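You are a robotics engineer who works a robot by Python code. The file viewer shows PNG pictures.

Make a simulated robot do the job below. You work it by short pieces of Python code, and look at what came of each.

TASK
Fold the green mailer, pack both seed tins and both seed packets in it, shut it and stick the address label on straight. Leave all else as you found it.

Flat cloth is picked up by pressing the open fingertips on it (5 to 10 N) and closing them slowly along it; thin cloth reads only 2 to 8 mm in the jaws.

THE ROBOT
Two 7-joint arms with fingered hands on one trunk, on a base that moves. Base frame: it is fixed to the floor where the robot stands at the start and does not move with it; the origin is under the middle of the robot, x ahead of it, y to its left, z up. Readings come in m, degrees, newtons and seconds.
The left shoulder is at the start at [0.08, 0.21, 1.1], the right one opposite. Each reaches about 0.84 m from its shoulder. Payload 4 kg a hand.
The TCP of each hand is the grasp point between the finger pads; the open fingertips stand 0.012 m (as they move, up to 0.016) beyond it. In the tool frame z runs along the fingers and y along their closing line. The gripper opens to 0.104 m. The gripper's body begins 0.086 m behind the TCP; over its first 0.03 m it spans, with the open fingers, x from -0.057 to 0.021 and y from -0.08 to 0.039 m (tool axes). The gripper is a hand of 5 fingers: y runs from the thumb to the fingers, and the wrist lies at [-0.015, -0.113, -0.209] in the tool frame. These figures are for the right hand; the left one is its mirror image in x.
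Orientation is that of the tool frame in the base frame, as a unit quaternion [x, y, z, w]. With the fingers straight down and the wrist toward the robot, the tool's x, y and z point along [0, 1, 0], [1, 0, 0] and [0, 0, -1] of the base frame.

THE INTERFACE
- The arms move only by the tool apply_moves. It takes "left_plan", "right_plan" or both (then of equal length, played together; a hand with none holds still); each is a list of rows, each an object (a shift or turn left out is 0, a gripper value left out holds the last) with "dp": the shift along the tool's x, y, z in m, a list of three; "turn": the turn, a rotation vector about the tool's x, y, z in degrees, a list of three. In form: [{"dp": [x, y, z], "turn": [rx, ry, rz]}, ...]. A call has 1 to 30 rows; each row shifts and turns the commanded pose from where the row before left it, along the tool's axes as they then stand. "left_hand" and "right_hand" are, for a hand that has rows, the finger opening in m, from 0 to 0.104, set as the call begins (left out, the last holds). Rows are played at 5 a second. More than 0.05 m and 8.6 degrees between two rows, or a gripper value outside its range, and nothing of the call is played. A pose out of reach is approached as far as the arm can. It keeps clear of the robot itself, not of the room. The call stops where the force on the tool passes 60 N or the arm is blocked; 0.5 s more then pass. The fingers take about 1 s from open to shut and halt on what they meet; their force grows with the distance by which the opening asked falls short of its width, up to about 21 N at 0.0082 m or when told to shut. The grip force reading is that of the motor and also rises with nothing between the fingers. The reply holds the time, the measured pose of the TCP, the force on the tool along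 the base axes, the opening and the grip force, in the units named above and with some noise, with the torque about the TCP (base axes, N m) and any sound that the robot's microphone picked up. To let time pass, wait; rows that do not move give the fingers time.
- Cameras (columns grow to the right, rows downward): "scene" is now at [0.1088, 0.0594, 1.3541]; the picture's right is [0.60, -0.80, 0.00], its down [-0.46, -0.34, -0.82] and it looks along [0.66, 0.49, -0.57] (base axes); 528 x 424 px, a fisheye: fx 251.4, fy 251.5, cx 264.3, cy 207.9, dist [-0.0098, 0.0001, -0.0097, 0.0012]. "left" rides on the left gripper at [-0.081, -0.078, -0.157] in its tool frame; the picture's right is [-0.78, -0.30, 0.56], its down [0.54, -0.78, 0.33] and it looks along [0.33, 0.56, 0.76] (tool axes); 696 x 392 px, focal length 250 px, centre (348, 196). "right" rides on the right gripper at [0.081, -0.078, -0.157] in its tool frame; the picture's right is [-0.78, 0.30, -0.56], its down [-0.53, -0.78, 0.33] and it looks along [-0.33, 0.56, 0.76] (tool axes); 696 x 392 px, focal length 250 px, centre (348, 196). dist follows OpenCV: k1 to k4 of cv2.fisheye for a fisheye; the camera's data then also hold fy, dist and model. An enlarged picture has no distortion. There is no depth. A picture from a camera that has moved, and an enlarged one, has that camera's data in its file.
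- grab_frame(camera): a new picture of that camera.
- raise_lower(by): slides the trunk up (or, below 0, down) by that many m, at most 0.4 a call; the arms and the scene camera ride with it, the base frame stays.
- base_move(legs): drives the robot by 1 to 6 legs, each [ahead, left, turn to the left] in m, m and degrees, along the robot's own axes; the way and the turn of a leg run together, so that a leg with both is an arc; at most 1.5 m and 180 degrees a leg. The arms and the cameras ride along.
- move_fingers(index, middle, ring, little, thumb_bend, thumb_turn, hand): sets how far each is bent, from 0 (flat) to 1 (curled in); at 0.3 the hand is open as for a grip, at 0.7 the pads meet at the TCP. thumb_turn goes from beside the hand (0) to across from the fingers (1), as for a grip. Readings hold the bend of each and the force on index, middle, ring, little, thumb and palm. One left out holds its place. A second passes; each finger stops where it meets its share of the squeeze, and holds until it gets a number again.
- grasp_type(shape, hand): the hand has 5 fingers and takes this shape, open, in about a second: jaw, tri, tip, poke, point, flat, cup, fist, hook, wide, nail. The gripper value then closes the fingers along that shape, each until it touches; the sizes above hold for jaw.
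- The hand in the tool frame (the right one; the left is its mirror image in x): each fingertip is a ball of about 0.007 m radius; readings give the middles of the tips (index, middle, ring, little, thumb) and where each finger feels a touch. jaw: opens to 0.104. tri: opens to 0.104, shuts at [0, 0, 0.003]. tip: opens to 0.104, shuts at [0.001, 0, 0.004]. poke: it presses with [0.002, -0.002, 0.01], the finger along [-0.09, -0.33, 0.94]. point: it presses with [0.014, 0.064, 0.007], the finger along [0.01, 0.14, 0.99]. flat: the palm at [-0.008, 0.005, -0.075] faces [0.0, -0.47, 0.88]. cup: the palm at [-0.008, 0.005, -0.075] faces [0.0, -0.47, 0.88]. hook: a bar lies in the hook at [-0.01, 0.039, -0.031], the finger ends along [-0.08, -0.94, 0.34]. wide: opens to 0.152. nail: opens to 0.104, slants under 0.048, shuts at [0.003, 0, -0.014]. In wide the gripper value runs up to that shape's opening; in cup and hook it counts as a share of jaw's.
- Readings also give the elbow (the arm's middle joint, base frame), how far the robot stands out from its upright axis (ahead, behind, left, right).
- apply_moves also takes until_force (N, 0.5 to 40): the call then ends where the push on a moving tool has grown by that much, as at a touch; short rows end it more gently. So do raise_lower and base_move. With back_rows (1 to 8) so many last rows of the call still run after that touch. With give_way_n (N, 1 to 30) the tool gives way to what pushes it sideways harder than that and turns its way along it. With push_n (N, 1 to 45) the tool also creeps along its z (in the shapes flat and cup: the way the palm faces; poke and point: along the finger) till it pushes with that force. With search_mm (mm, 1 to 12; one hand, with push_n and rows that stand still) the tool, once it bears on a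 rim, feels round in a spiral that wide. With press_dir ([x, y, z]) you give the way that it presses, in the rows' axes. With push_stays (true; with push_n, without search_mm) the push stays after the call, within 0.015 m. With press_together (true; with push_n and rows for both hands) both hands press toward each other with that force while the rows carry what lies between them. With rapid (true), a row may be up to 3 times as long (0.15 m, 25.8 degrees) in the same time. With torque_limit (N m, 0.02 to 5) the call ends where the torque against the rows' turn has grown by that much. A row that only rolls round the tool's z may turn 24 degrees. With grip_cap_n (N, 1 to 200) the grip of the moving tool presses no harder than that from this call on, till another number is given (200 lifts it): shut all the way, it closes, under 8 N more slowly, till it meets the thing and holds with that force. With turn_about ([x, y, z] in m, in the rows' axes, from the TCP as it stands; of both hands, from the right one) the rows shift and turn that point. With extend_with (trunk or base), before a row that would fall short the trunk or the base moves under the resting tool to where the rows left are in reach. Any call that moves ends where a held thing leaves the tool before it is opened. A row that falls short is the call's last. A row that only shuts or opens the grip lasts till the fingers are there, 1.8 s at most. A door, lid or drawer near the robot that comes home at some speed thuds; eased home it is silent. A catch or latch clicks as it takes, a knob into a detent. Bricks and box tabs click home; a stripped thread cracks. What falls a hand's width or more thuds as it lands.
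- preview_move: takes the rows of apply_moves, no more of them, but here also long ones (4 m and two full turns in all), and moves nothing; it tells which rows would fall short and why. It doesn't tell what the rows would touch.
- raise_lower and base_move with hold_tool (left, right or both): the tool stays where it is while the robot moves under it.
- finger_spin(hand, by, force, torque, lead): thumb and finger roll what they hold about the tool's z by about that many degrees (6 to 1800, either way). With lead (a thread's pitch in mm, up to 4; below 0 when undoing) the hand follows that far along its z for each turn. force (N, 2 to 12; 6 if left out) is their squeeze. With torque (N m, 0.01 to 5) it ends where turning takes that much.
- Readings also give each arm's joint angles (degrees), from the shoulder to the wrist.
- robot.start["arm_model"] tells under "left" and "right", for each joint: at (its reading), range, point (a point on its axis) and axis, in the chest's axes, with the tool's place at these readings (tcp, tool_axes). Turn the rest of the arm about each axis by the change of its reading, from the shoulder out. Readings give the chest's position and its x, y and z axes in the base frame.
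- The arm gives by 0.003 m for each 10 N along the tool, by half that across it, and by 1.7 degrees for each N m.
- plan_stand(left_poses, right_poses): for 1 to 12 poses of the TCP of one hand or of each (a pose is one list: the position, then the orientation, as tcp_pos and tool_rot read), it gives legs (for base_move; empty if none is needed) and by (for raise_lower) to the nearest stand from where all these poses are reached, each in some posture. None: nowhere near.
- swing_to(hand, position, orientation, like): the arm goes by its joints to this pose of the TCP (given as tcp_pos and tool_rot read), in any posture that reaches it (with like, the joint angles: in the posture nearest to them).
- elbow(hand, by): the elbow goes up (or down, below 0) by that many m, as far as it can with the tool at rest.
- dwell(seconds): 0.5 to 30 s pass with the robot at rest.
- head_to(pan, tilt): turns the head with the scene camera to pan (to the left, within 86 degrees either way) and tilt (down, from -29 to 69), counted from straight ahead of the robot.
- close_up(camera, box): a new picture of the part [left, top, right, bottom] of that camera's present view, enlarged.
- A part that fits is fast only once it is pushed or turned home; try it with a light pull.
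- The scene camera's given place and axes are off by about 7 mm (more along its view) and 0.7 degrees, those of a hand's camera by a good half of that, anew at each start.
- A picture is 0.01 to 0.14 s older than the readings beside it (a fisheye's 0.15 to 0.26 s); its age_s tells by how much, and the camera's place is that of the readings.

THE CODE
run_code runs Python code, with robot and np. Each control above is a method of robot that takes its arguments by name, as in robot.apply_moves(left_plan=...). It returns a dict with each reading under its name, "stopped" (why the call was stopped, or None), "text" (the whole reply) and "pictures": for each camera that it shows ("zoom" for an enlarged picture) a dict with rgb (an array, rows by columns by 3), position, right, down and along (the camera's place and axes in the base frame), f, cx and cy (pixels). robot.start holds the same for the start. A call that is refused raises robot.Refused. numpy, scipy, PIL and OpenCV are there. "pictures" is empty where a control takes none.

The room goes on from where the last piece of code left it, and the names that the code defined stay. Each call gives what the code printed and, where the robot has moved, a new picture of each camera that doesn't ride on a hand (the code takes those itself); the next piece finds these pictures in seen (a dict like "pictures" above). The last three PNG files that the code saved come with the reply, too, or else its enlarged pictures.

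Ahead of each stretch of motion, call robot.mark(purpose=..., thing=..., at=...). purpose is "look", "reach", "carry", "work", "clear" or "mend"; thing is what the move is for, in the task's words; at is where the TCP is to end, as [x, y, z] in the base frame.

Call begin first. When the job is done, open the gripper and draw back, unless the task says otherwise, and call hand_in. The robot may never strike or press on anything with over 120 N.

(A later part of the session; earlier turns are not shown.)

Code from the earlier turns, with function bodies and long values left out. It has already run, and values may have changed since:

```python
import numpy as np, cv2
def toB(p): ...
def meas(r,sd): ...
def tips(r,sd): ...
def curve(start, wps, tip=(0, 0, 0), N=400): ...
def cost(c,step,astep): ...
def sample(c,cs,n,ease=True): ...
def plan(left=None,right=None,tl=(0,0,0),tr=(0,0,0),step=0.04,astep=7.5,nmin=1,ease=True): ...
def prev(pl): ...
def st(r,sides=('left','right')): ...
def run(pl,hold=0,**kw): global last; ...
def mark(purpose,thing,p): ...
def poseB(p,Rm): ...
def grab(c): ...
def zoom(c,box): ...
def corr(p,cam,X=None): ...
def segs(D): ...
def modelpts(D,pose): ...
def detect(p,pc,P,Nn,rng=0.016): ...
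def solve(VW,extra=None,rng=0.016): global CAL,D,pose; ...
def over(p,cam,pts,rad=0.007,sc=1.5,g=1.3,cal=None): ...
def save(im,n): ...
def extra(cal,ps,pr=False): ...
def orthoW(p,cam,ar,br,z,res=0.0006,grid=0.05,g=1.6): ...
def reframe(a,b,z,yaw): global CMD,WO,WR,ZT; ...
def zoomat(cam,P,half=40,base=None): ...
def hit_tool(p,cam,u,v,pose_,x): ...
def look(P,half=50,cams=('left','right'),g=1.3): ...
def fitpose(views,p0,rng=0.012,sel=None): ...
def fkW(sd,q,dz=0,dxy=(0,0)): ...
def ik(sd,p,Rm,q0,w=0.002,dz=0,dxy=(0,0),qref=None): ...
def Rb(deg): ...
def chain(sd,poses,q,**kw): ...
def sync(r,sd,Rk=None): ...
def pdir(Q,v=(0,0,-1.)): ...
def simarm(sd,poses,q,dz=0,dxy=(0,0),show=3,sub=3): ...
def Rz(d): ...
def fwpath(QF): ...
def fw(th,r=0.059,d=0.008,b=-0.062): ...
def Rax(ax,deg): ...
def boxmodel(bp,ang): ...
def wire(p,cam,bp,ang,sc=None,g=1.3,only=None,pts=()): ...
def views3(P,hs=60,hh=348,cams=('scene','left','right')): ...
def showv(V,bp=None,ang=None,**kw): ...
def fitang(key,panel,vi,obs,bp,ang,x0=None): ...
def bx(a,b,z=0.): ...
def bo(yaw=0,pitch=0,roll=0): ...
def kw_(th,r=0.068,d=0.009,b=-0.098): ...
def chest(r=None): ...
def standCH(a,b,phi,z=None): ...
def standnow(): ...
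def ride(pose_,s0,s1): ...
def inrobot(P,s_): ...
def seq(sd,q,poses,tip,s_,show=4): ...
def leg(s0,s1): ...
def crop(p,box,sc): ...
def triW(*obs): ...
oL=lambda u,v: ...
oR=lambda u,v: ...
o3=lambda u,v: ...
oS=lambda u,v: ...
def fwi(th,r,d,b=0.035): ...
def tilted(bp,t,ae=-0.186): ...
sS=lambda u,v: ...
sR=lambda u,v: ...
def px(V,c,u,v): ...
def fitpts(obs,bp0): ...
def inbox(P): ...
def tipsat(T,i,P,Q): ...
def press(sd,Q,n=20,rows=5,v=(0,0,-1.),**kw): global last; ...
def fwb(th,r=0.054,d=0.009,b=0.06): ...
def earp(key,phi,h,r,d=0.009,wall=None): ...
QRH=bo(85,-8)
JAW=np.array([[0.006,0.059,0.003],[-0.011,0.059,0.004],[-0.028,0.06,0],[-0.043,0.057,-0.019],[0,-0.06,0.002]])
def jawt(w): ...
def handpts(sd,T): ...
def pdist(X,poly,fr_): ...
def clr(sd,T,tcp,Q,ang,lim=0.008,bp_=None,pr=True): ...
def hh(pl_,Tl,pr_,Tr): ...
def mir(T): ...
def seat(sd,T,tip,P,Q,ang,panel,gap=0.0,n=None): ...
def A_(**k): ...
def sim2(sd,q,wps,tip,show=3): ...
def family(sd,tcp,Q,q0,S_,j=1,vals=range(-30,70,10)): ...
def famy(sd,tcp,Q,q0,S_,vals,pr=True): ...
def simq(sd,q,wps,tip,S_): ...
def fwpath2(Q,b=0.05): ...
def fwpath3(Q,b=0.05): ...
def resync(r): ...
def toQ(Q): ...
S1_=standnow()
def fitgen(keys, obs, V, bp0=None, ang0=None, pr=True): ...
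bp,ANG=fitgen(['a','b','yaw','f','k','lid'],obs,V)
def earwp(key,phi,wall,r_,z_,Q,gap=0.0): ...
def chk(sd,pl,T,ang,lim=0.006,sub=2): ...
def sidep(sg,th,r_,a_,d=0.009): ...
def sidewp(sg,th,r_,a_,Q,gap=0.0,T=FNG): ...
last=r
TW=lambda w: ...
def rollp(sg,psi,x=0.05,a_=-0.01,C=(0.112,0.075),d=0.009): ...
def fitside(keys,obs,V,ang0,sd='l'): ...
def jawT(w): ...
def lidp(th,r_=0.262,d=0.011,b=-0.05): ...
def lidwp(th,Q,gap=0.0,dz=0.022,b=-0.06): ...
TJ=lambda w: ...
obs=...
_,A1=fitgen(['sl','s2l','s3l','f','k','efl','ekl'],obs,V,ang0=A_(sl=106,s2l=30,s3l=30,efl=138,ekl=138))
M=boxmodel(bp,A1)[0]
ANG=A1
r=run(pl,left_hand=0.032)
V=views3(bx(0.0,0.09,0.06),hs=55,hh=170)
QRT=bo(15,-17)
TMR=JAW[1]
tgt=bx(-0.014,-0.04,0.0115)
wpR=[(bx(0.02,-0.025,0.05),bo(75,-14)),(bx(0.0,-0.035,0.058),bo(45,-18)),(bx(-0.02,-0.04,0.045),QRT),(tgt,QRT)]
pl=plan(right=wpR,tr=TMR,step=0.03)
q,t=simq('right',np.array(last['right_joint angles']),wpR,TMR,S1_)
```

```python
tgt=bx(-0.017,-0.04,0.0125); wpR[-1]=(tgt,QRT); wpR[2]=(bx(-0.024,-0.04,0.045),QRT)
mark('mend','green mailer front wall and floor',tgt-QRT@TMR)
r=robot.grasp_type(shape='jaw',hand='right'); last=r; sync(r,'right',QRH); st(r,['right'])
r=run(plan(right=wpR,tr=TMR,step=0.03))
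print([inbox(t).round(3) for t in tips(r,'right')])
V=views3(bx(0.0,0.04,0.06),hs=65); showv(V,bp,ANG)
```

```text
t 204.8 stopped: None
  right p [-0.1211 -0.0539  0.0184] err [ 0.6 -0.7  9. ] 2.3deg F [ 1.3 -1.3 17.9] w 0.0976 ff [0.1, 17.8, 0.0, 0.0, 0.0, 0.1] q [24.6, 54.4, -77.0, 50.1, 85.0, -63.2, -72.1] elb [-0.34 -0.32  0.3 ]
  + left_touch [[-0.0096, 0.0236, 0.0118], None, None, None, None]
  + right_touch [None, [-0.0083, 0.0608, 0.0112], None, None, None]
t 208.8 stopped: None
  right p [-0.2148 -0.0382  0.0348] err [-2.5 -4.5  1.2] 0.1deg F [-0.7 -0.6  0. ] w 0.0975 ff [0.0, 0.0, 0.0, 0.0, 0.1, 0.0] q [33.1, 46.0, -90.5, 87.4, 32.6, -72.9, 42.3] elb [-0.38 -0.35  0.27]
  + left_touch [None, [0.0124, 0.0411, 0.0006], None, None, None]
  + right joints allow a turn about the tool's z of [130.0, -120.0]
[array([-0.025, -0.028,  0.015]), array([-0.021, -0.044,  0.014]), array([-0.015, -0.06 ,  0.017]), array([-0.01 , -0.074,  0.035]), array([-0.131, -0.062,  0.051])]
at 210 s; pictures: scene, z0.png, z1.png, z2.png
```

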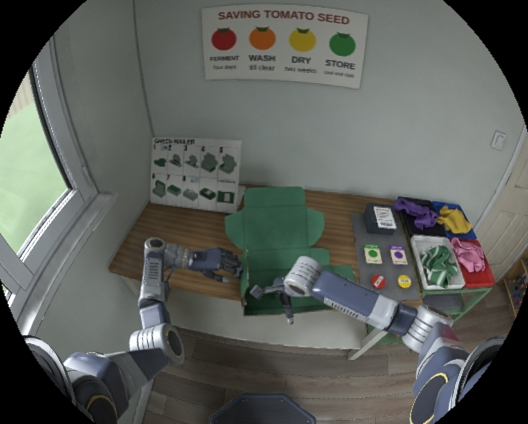

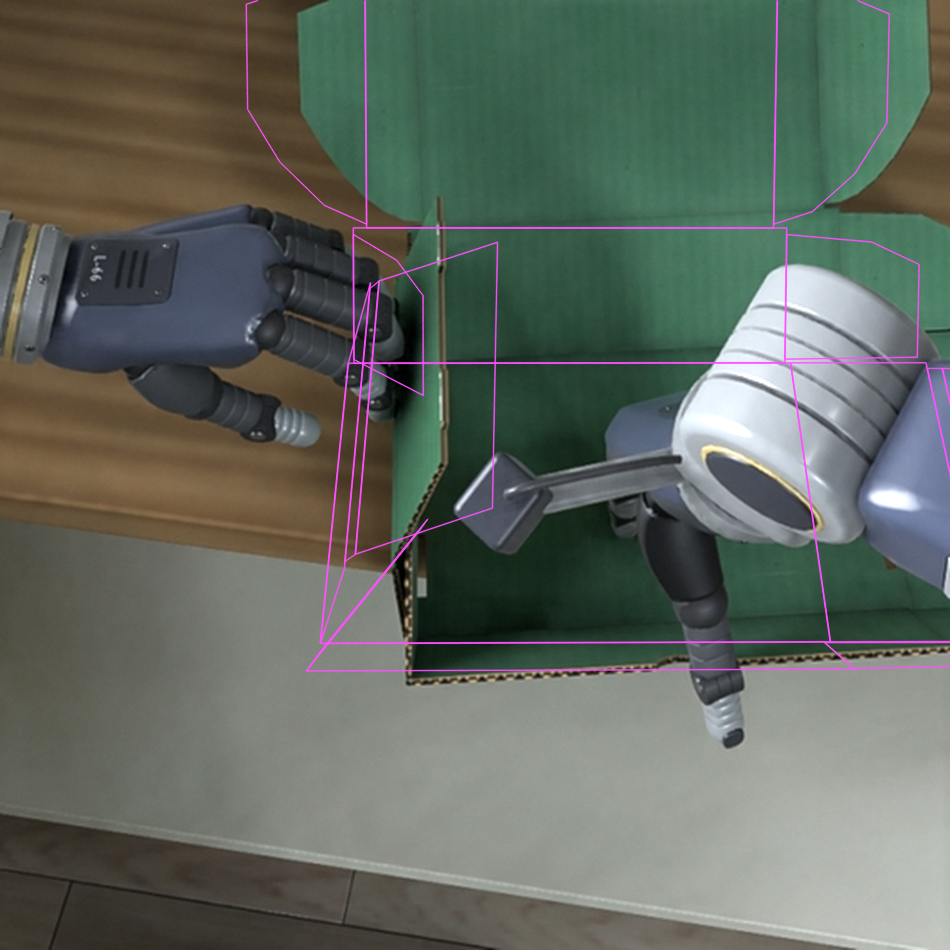

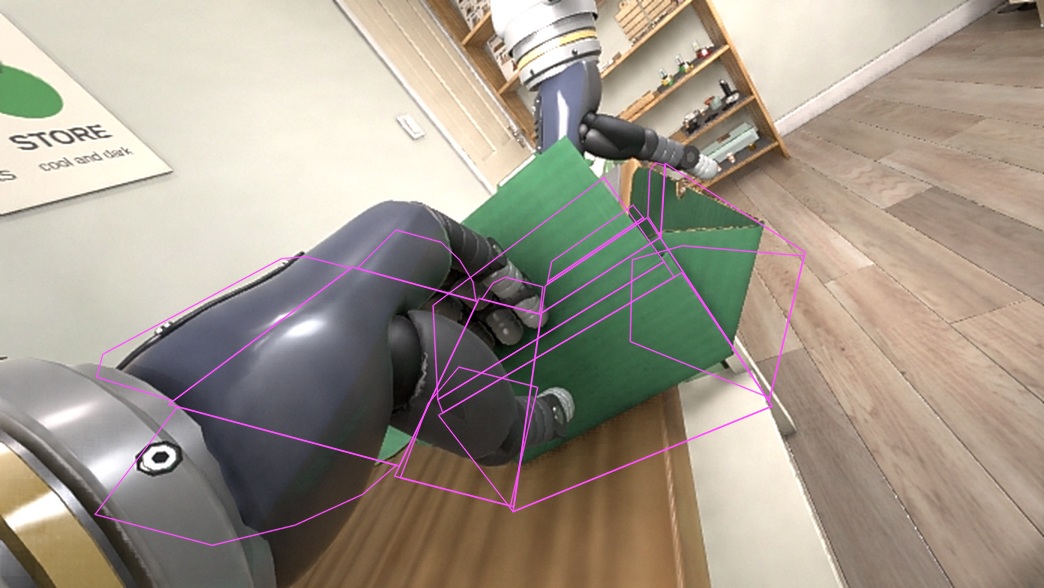

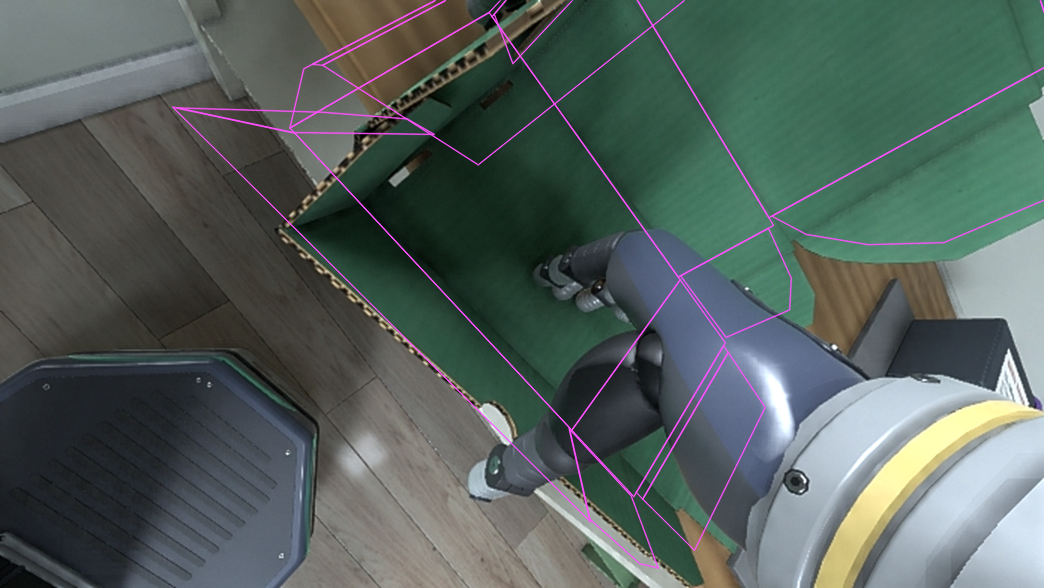

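```python
obs=[('kl','right',497,95),('fl','right',410,168),(('front',2),'right',280,230),(('front',2),'scene',408,683),(('front',1,2),'scene',900,654),(('front',1,2),'right',420,356),(('s3l',1),'scene',446,463),(('s3l',2),'scene',440,198),(('s3l',1),'left',567,137),(('front',2),'left',763,224),(('efl',1),'right',450,106),(('sl',0),'left',733,358),(('base',1,2),'scene',650,352),(('base',0,3),'scene',600,633),(('back',1),'scene',838,210),(('sl',1),'scene',395,565),(('wl',4),'scene',298,13)]
b0=bp.copy(); b0[1]-=0.04; b0[3]+=np.radians(3)
bp1,A1=fitgen(['a','b','yaw','sl','s2l','f','k','efl'],obs,V,bp0=b0,ang0=A_(sl=84,s2l=12,s3l=12,efl=90,ekl=90))
V2=views3(bx(0.0,-0.1,0.03),hs=110,cams=('scene',))
save(wire(V2['scene'],'scene',bp1,A1,g=1.25),'z0.png'); save(wire(V['left'],'left',bp1,A1,g=1.5),'z1.png'); save(wire(V['right'],'right',bp1,A1,g=1.5),'z2.png')
```

```text
{'a': -133.1, 'b': -17.2, 'yaw': 11.7, 'sl': 83.8, 's2l': 16.5, 'f': 51.7, 'k': 55.8, 'efl': 91.7} res [1.0, 2.3, 1.4, 2.1, 0.1, 0.5, 0.3, 0.7, 2.3, 2.5, 1.9, 4.7, 0.7, 0.9, 2.2, 1.5, 0.7]
at 212 s; pictures: z0.png, z1.png, z2.png
```

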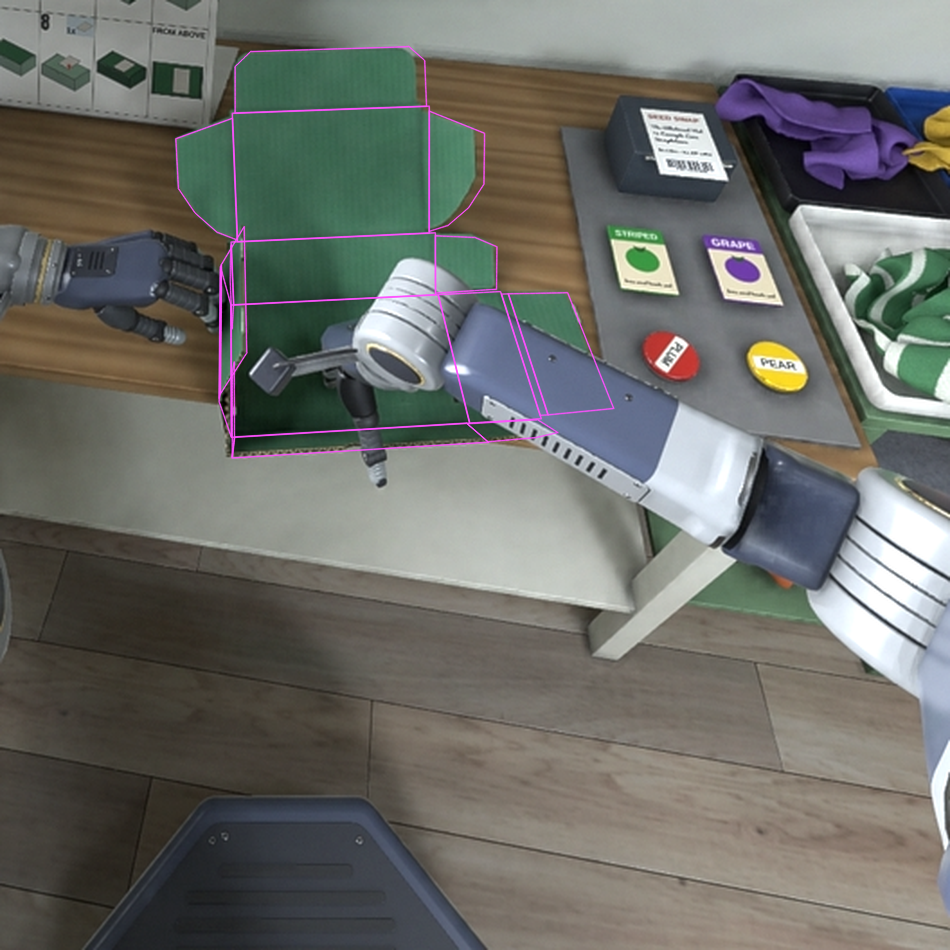

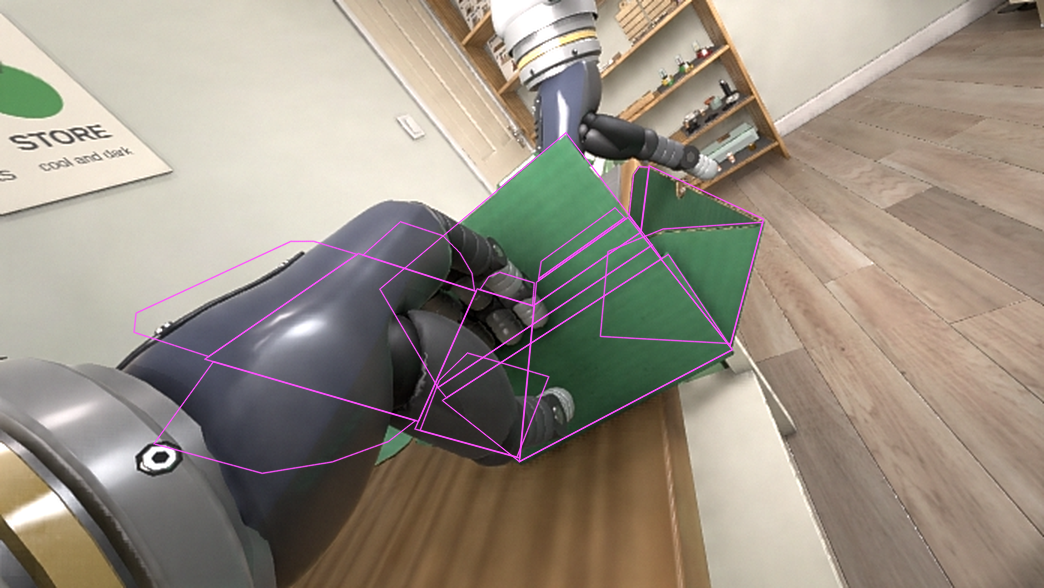

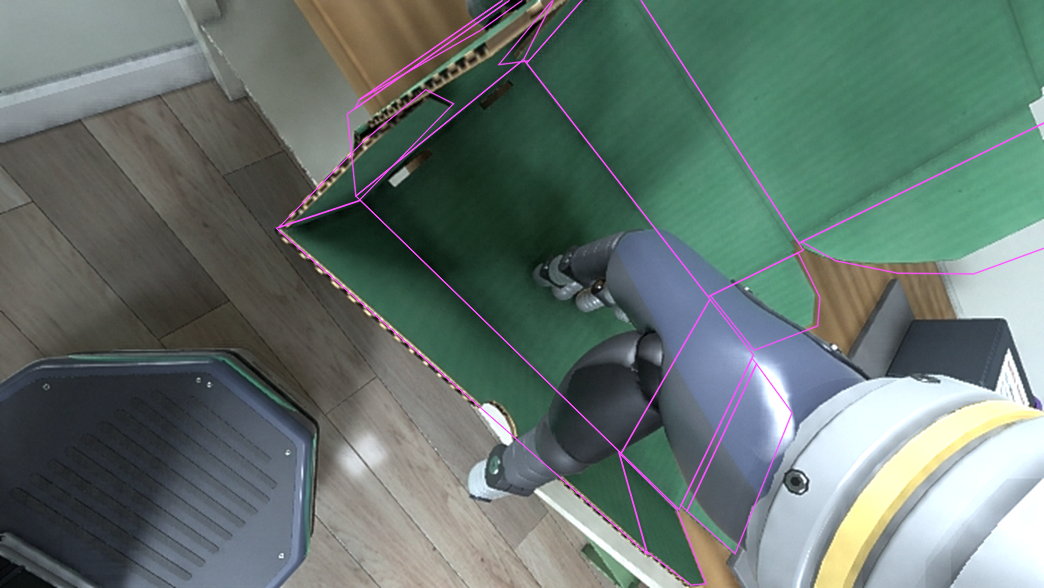

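```python
bp=bp1; ANG=A1; nf=Rz(np.degrees(bp[3]))@np.array([-1.,0,0])
QRT=bo(12,-17); tgt=bx(-0.025,-0.045,0.0125)
print([inbox(t).round(3) for t in tips(last,'left')],[inbox(t).round(3) for t in tips(last,'right')])
pl=plan(right=[(tgt,QRT)],tr=TMR,step=0.015); chk('right',pl,JAW,ANG,0.012)
mark('mend','green mailer front wall and floor',tgt-QRT@TMR)
r=run(pl)
r=press('right',QRT,18,5); print([inbox(t).round(3) for t in tips(r,'right')],r['right_bend'])
r=robot.move_fingers(hand='right',thumb_bend=0.55); last=r; st(r); print([inbox(t).round(3) for t in tips(r,'right')],r['right_bend'],r['right_fingertips'])
V=views3(bx(0.0,0.04,0.06),hs=65); showv(V,bp,A_(f=82))
```

```text
[array([-0.008,  0.126,  0.087]), array([0.009, 0.125, 0.087]), array([0.025, 0.126, 0.091]), array([0.042, 0.131, 0.101]), array([-0.001,  0.164,  0.059])] [array([-0.032,  0.013,  0.015]), array([-0.029, -0.004,  0.014]), array([-0.023, -0.02 ,  0.017]), array([-0.019, -0.034,  0.035]), array([-0.14 , -0.015,  0.051])]
right 5 rows {'base': ('m7', 3, 'row1'), 'front': ('t7', 8, 'row1'), 'bench': ('m7', 5, 'row1')}
t 213.3 stopped: None
  right p [-0.2056 -0.0829  0.0341] err [-2.2 -4.5  0.5] 0.2deg F [-0.4 -0.2  0.5] w 0.0974 ff [0.0, 0.1, 0.0, 0.1, 0.0, 0.0] q [42.8, 46.4, -93.5, 89.7, 34.8, -70.9, 35.7] elb [-0.39 -0.38  0.27]
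  + left_touch [None, [0.0109, 0.0421, 0.0003], None, None, None]
  + right joints allow a turn about the tool's z of [140.0, -130.0]
t 214.9 stopped: None
  right p [-0.2031 -0.0809  0.0276] err [-0.8 -0.1  9.3] 2.1deg F [-1.6 -0.2 18.6] w 0.0958 ff [0.1, 18.5, 0.0, 0.1, 0.0, 0.0] q [43.7, 45.2, -94.5, 89.3, 32.2, -68.2, 35.8] elb [-0.4  -0.38  0.27]
  + left_mean force [-0.21, 0.52, 0.49]
  + left_touch [None, [0.0107, 0.0422, 0.0005], None, None, None]
  + right_mean force [-0.33, 0.03, 12.19]
  + right_still pressing with 18
  + right_touch [None, [-0.0078, 0.0585, 0.0109], None, None, None]
  + right joints allow a turn about the tool's z of [140.0, -120.0]
[array([-0.029, -0.03 ,  0.009]), array([-0.027, -0.048,  0.01 ]), array([-0.02 , -0.064,  0.012]), array([-0.014, -0.077,  0.031]), array([-0.138, -0.06 ,  0.042])] [0.3, 0.33, 0.3, 0.31, 0.35, 0.97]
t 216.3 stopped: None
  left p [-0.1644  0.1264  0.0758] err [ 0.2 -0.2 -2.9] 0.2deg F [-0.7  0.2 -0.1] w 0.0321 ff [0.1, 0.5, 0.1, 0.0, 0.0, 0.1] q [4.4, 37.6, 18.9, 41.0, 58.2, -99.9, -106.7] elb [-0.46  0.21  0.23]
  right p [-0.2037 -0.0812  0.0294] err [-1.5 -0.4 11.1] 2.6deg F [-3.7  0.3 22.1] w 0.0563 ff [0.0, 22.0, 0.0, 0.1, 0.0, 0.0] q [44.0, 45.1, -94.6, 89.7, 31.9, -68.2, 36.0] elb [-0.4  -0.38  0.26]
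  + left_mean force [-0.41, 0.57, 0.31]
  + left_touch [None, [0.011, 0.0415, -0.0004], None, None, None]
  + right_mean force [-2.79, -2.51, 21.83]
  + right_touch [None, [-0.0077, 0.0579, 0.0134], None, None, None]
[array([-0.029, -0.031,  0.012]), array([-0.028, -0.048,  0.01 ]), array([-0.02 , -0.064,  0.015]), array([-0.015, -0.078,  0.033]), array([-0.095, -0.044,  0.034])] [0.3, 0.32, 0.3, 0.31, 0.58, 0.97] [[0.0063, 0.058, 0.0033], [-0.0112, 0.0563, 0.006], [-0.0282, 0.059, 0.0001], [-0.0427, 0.0567, -0.0181], [0.0068, -0.0121, -0.0012]]
at 216 s; pictures: scene, z0.png, z1.png, z2.png
```

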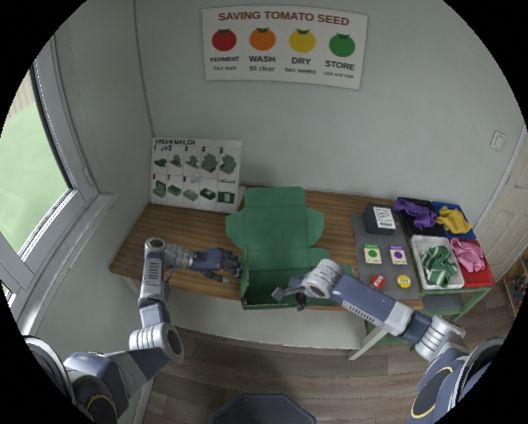

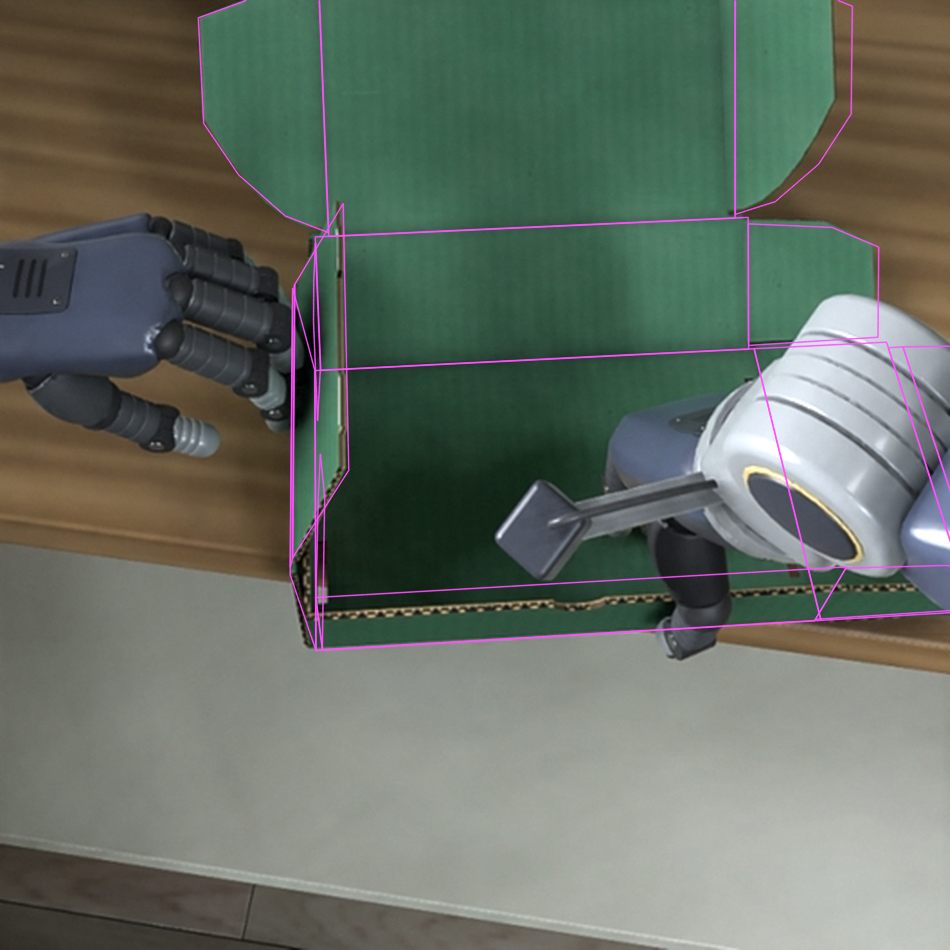

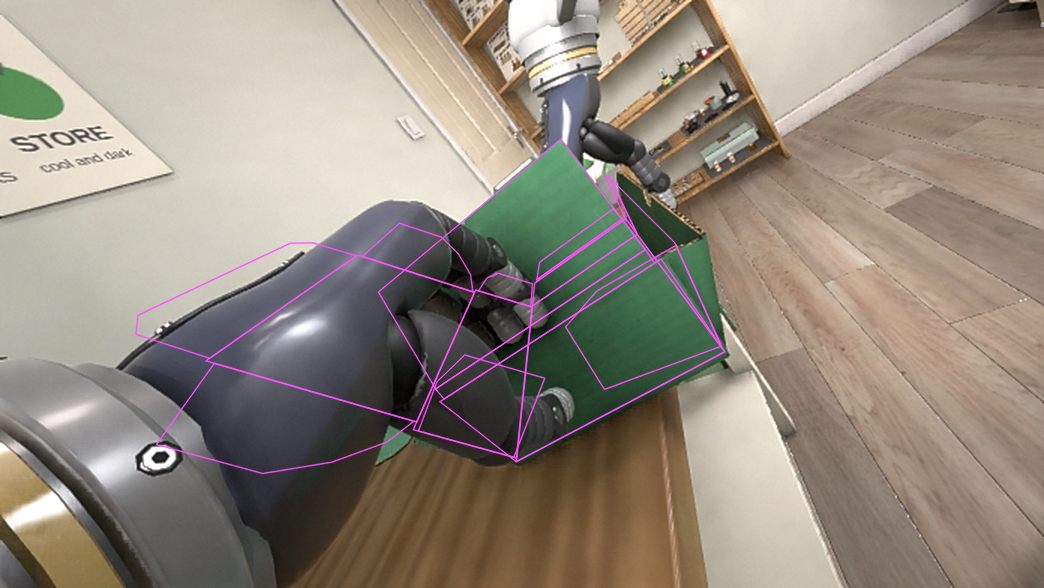

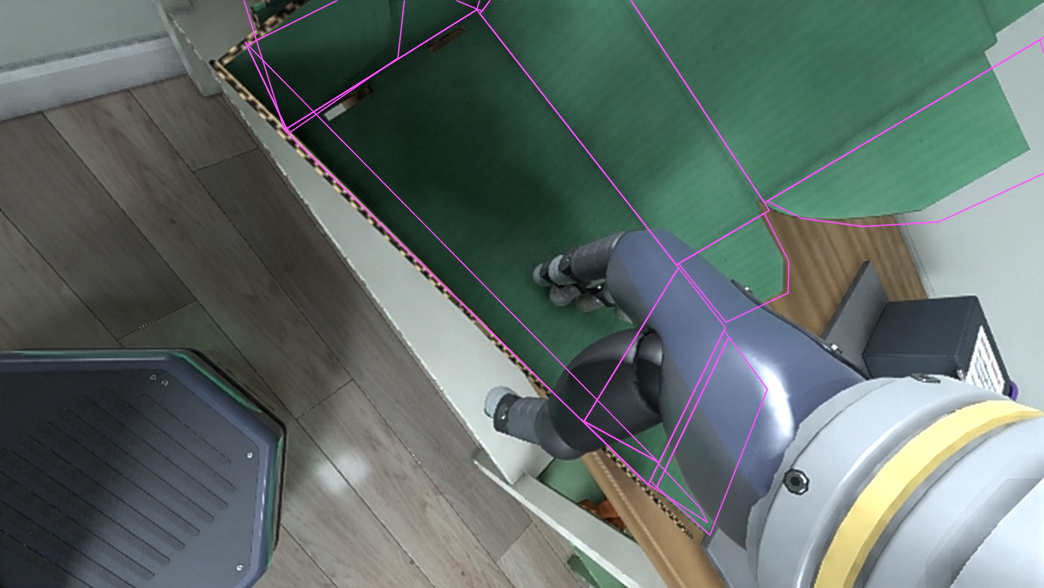

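```python
r=robot.move_fingers(hand='right',thumb_bend=0.635); last=r; st(r,['right']); print([inbox(t).round(3) for t in tips(r,'right')],r['right_bend'],r['right_fingertips'])
V=views3(bx(0.0,0.04,0.06),hs=65); showv(V,bp,A_(f=88))
```

```text
t 217.5 stopped: None
  right p [-0.204  -0.0812  0.0295] err [-1.7 -0.4 11.2] 2.6deg F [-4.  -1.7 22.4] w 0.0548 ff [0.0, 21.4, 0.0, 0.0, 1.0, 0.1] q [43.9, 45.2, -94.5, 89.7, 31.9, -68.2, 36.0] elb [-0.4  -0.38  0.26]
  + left_mean force [-0.5, 0.25, 0.3]
  + left_touch [None, [0.0118, 0.0421, -0.0002], None, None, None]
  + right_mean force [-2.8, -2.72, 21.78]
  + right_touch [None, [-0.0079, 0.0593, 0.0136], None, None, [0.0025, -0.0198, -0.0349]]
[array([-0.03 , -0.031,  0.012]), array([-0.028, -0.048,  0.01 ]), array([-0.021, -0.064,  0.015]), array([-0.015, -0.078,  0.033]), array([-0.095, -0.045,  0.032])] [0.3, 0.32, 0.3, 0.31, 0.65, 0.99] [[0.0063, 0.058, 0.0033], [-0.0112, 0.0563, 0.006], [-0.0282, 0.059, 0.0001], [-0.0427, 0.0567, -0.0181], [0.0055, -0.0115, 0.0008]]
at 218 s; pictures: scene, z0.png, z1.png, z2.png
```

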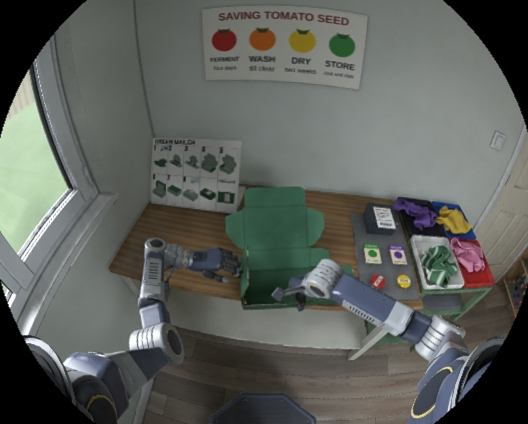

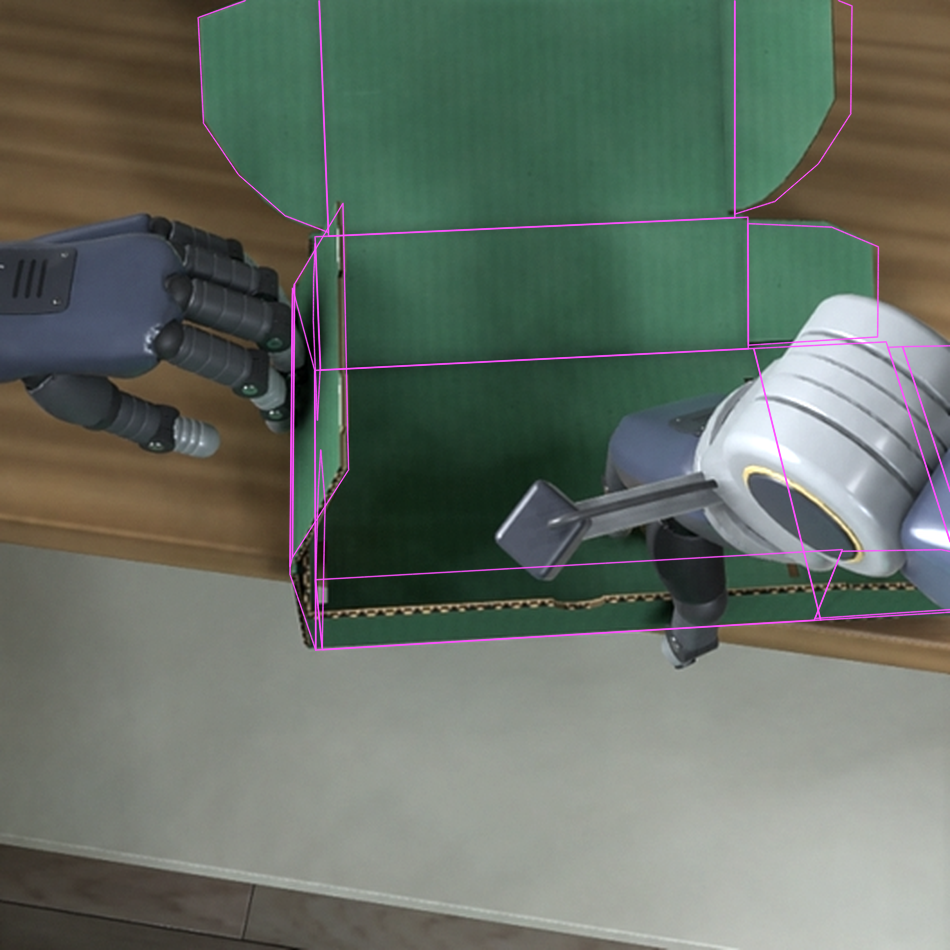

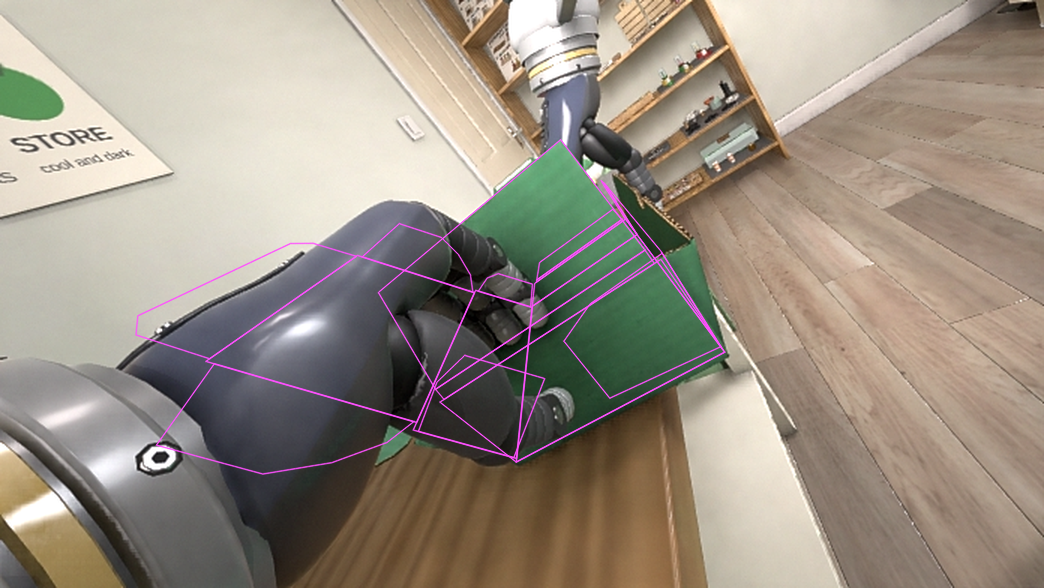

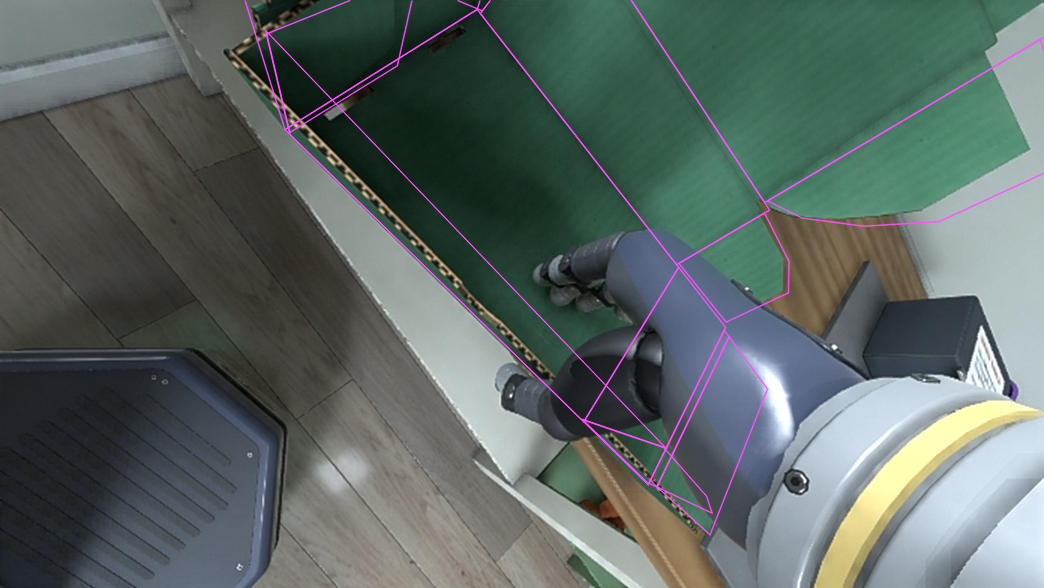

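```python
r=robot.move_fingers(hand='right',thumb_bend=0.73); last=r; st(r,['right']); print([inbox(t).round(3) for t in tips(r,'right')],r['right_bend'],r['right_fingertips'])
V=views3(bx(0.0,0.04,0.06),hs=65); showv(V,bp,A_(f=88))
```

```text
t 218.4 stopped: None
  right p [-0.2042 -0.081   0.0291] err [-1.9 -0.2 10.8] 2.4deg F [-5.5 -2.3 21.6] w 0.0455 ff [0.0, 21.4, 0.1, 0.0, 2.7, 0.0] q [44.0, 45.1, -94.6, 89.7, 32.0, -68.2, 36.0] elb [-0.4  -0.38  0.26]
  + left_mean force [-0.3, 0.7, 0.36]
  + left_touch [None, [0.0106, 0.0419, 0.0003], None, None, None]
  + right_mean force [-3.47, -3.23, 22.1]
  + right_touch [None, [-0.008, 0.0592, 0.013], None, None, [0.0025, 0.0038, -0.0012]]
[array([-0.03 , -0.03 ,  0.011]), array([-0.028, -0.048,  0.01 ]), array([-0.021, -0.064,  0.014]), array([-0.015, -0.077,  0.032]), array([-0.086, -0.044,  0.029])] [0.3, 0.32, 0.3, 0.31, 0.77, 1.0] [[0.0063, 0.058, 0.0033], [-0.0109, 0.0566, 0.0049], [-0.0282, 0.059, 0.0001], [-0.0427, 0.0567, -0.0181], [0.0045, -0.0021, 0.001]]
at 218 s; pictures: scene, z0.png, z1.png, z2.png
```

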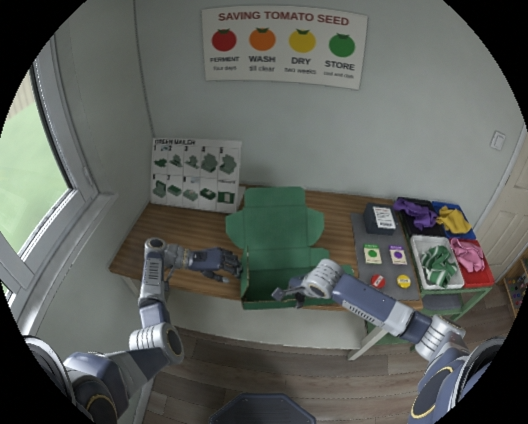

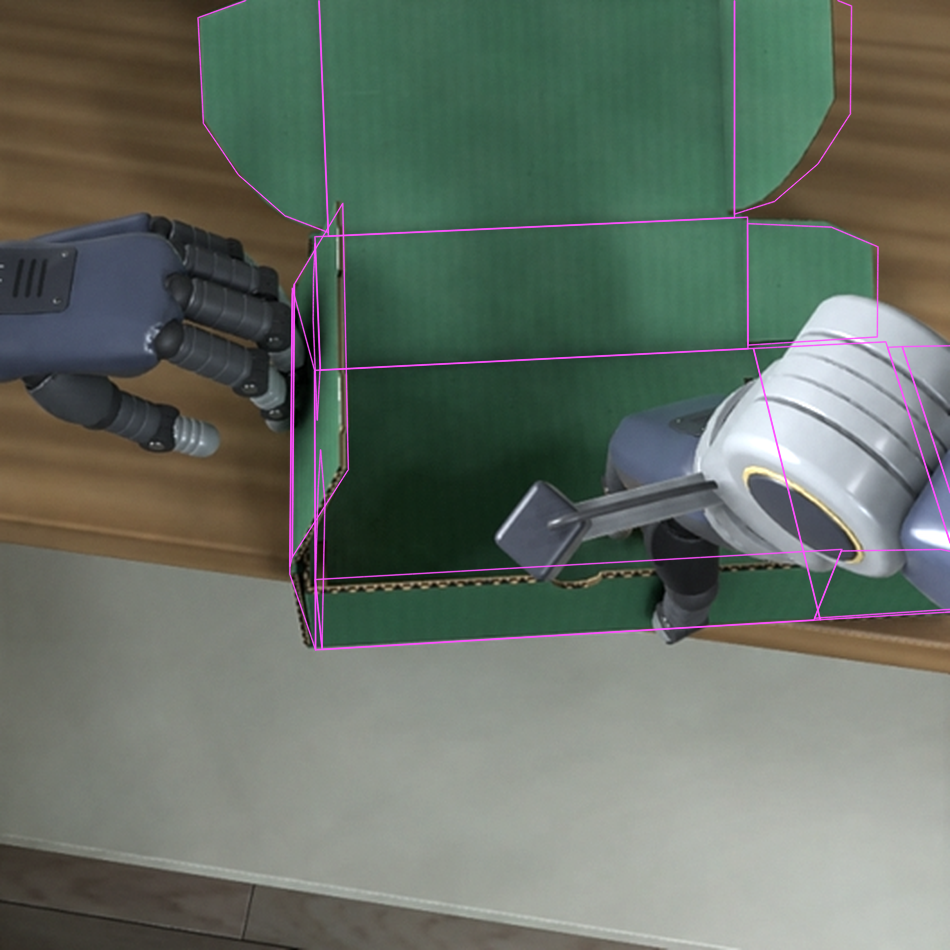

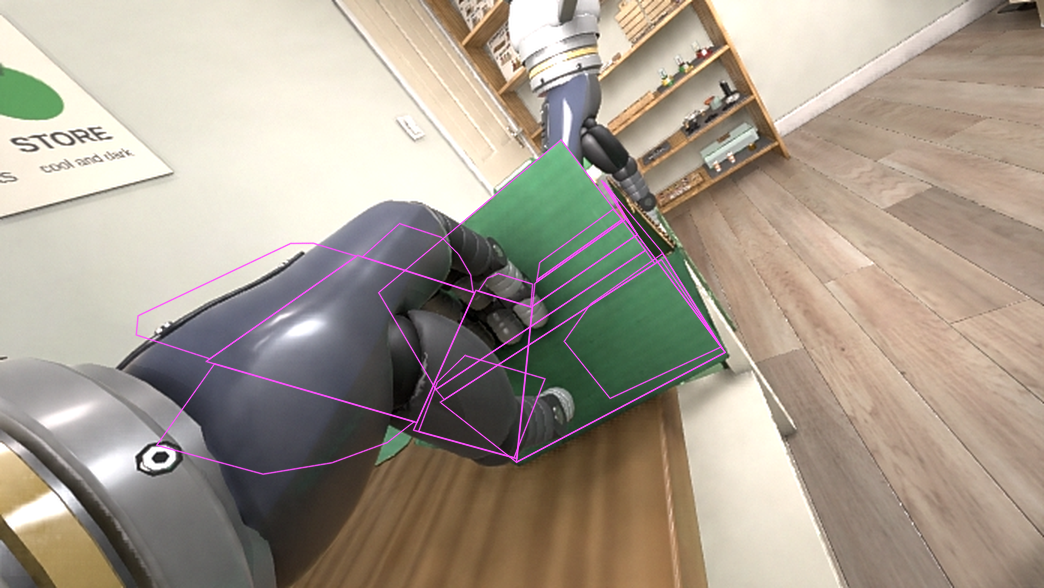

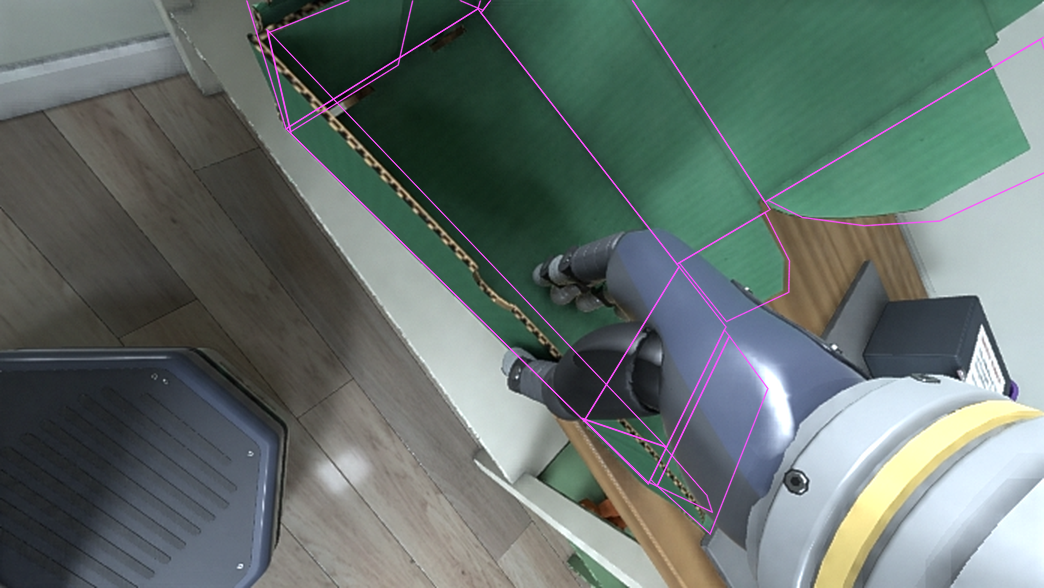

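```python
ANG.update(f=85.5,efl=88,ekl=90,wr=48)
T9=TJ(0.009)
wp=[(bx(0.010,0.124,0.102),bo(-88,37)),(bx(0.010,0.107,0.1026),bo(-88,40)),(bx(0.010,0.1035,0.094),bo(-88,43)),(bx(0.010,0.106,0.088),bo(-88,46))]
q,t=simq('left',np.array(last['left_joint angles']),wp,T9[1],S1_); print(t)
mark('work','green mailer left inner wall',wp[-1][0]-wp[-1][1]@T9[1])
pl=plan(left=wp,tl=T9[1],step=0.008,astep=4,ease=False)
r=run(pl,left_hand=0.009); st(r,['right'])
print(len(pl['left']),[inbox(t).round(3) for t in tips(r,'left')])
V=views3(bx(0.0,0.09,0.06),hs=55,hh=200); showv(V,bp,A_(sl=90,s2l=45,s3l=25,ekl=115))
```

```text
ey0.20 err0.000 q4min36 marg17 q[   2.   37.   23.   36.   66.  -98. -110.]
t 220.5 stopped: None
  left p [-0.1585  0.0957  0.0851] err [-0.5 -1.   2.4] 0.7deg F [-3.3  3.2  5.9] w 0.0085 ff [5.7, 0.1, 0.0, 0.0, 1.8, 0.0] q [1.5, 36.2, 23.2, 37.1, 66.3, -97.7, -109.6] elb [-0.46  0.2   0.22]
  + left_touch [[-0.0101, 0.0148, 0.0127], None, None, None, [0.0, -0.0089, 0.0089]]
  + right_touch [None, [-0.0081, 0.0601, 0.0133], None, None, [0.0032, 0.0042, -0.0006]]
  + left joints allow a turn about the tool's z of [40.0, -270.0]
t 220.5 stopped: None
  right p [-0.2047 -0.0809  0.0292] err [-2.4 -0.1 10.9] 2.4deg F [-4.7 -2.5 21.7] w 0.0451 ff [0.0, 20.8, 0.0, 0.0, 2.3, 0.0] q [43.9, 45.1, -94.6, 89.6, 32.0, -68.2, 36.0] elb [-0.4  -0.37  0.27]
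  + left_touch [[-0.0101, 0.0148, 0.0127], None, None, None, [0.0, -0.0089, 0.0089]]
  + right_touch [None, [-0.0081, 0.0601, 0.0133], None, None, [0.0032, 0.0042, -0.0006]]
  + left joints allow a turn about the tool's z of [40.0, -270.0]
8 [array([-0.008,  0.101,  0.092]), array([0.01 , 0.104, 0.091]), array([0.025, 0.109, 0.094]), array([0.04 , 0.116, 0.104]), array([-0.002,  0.121,  0.075])]
at 221 s; pictures: scene, z0.png, z1.png, z2.png
```

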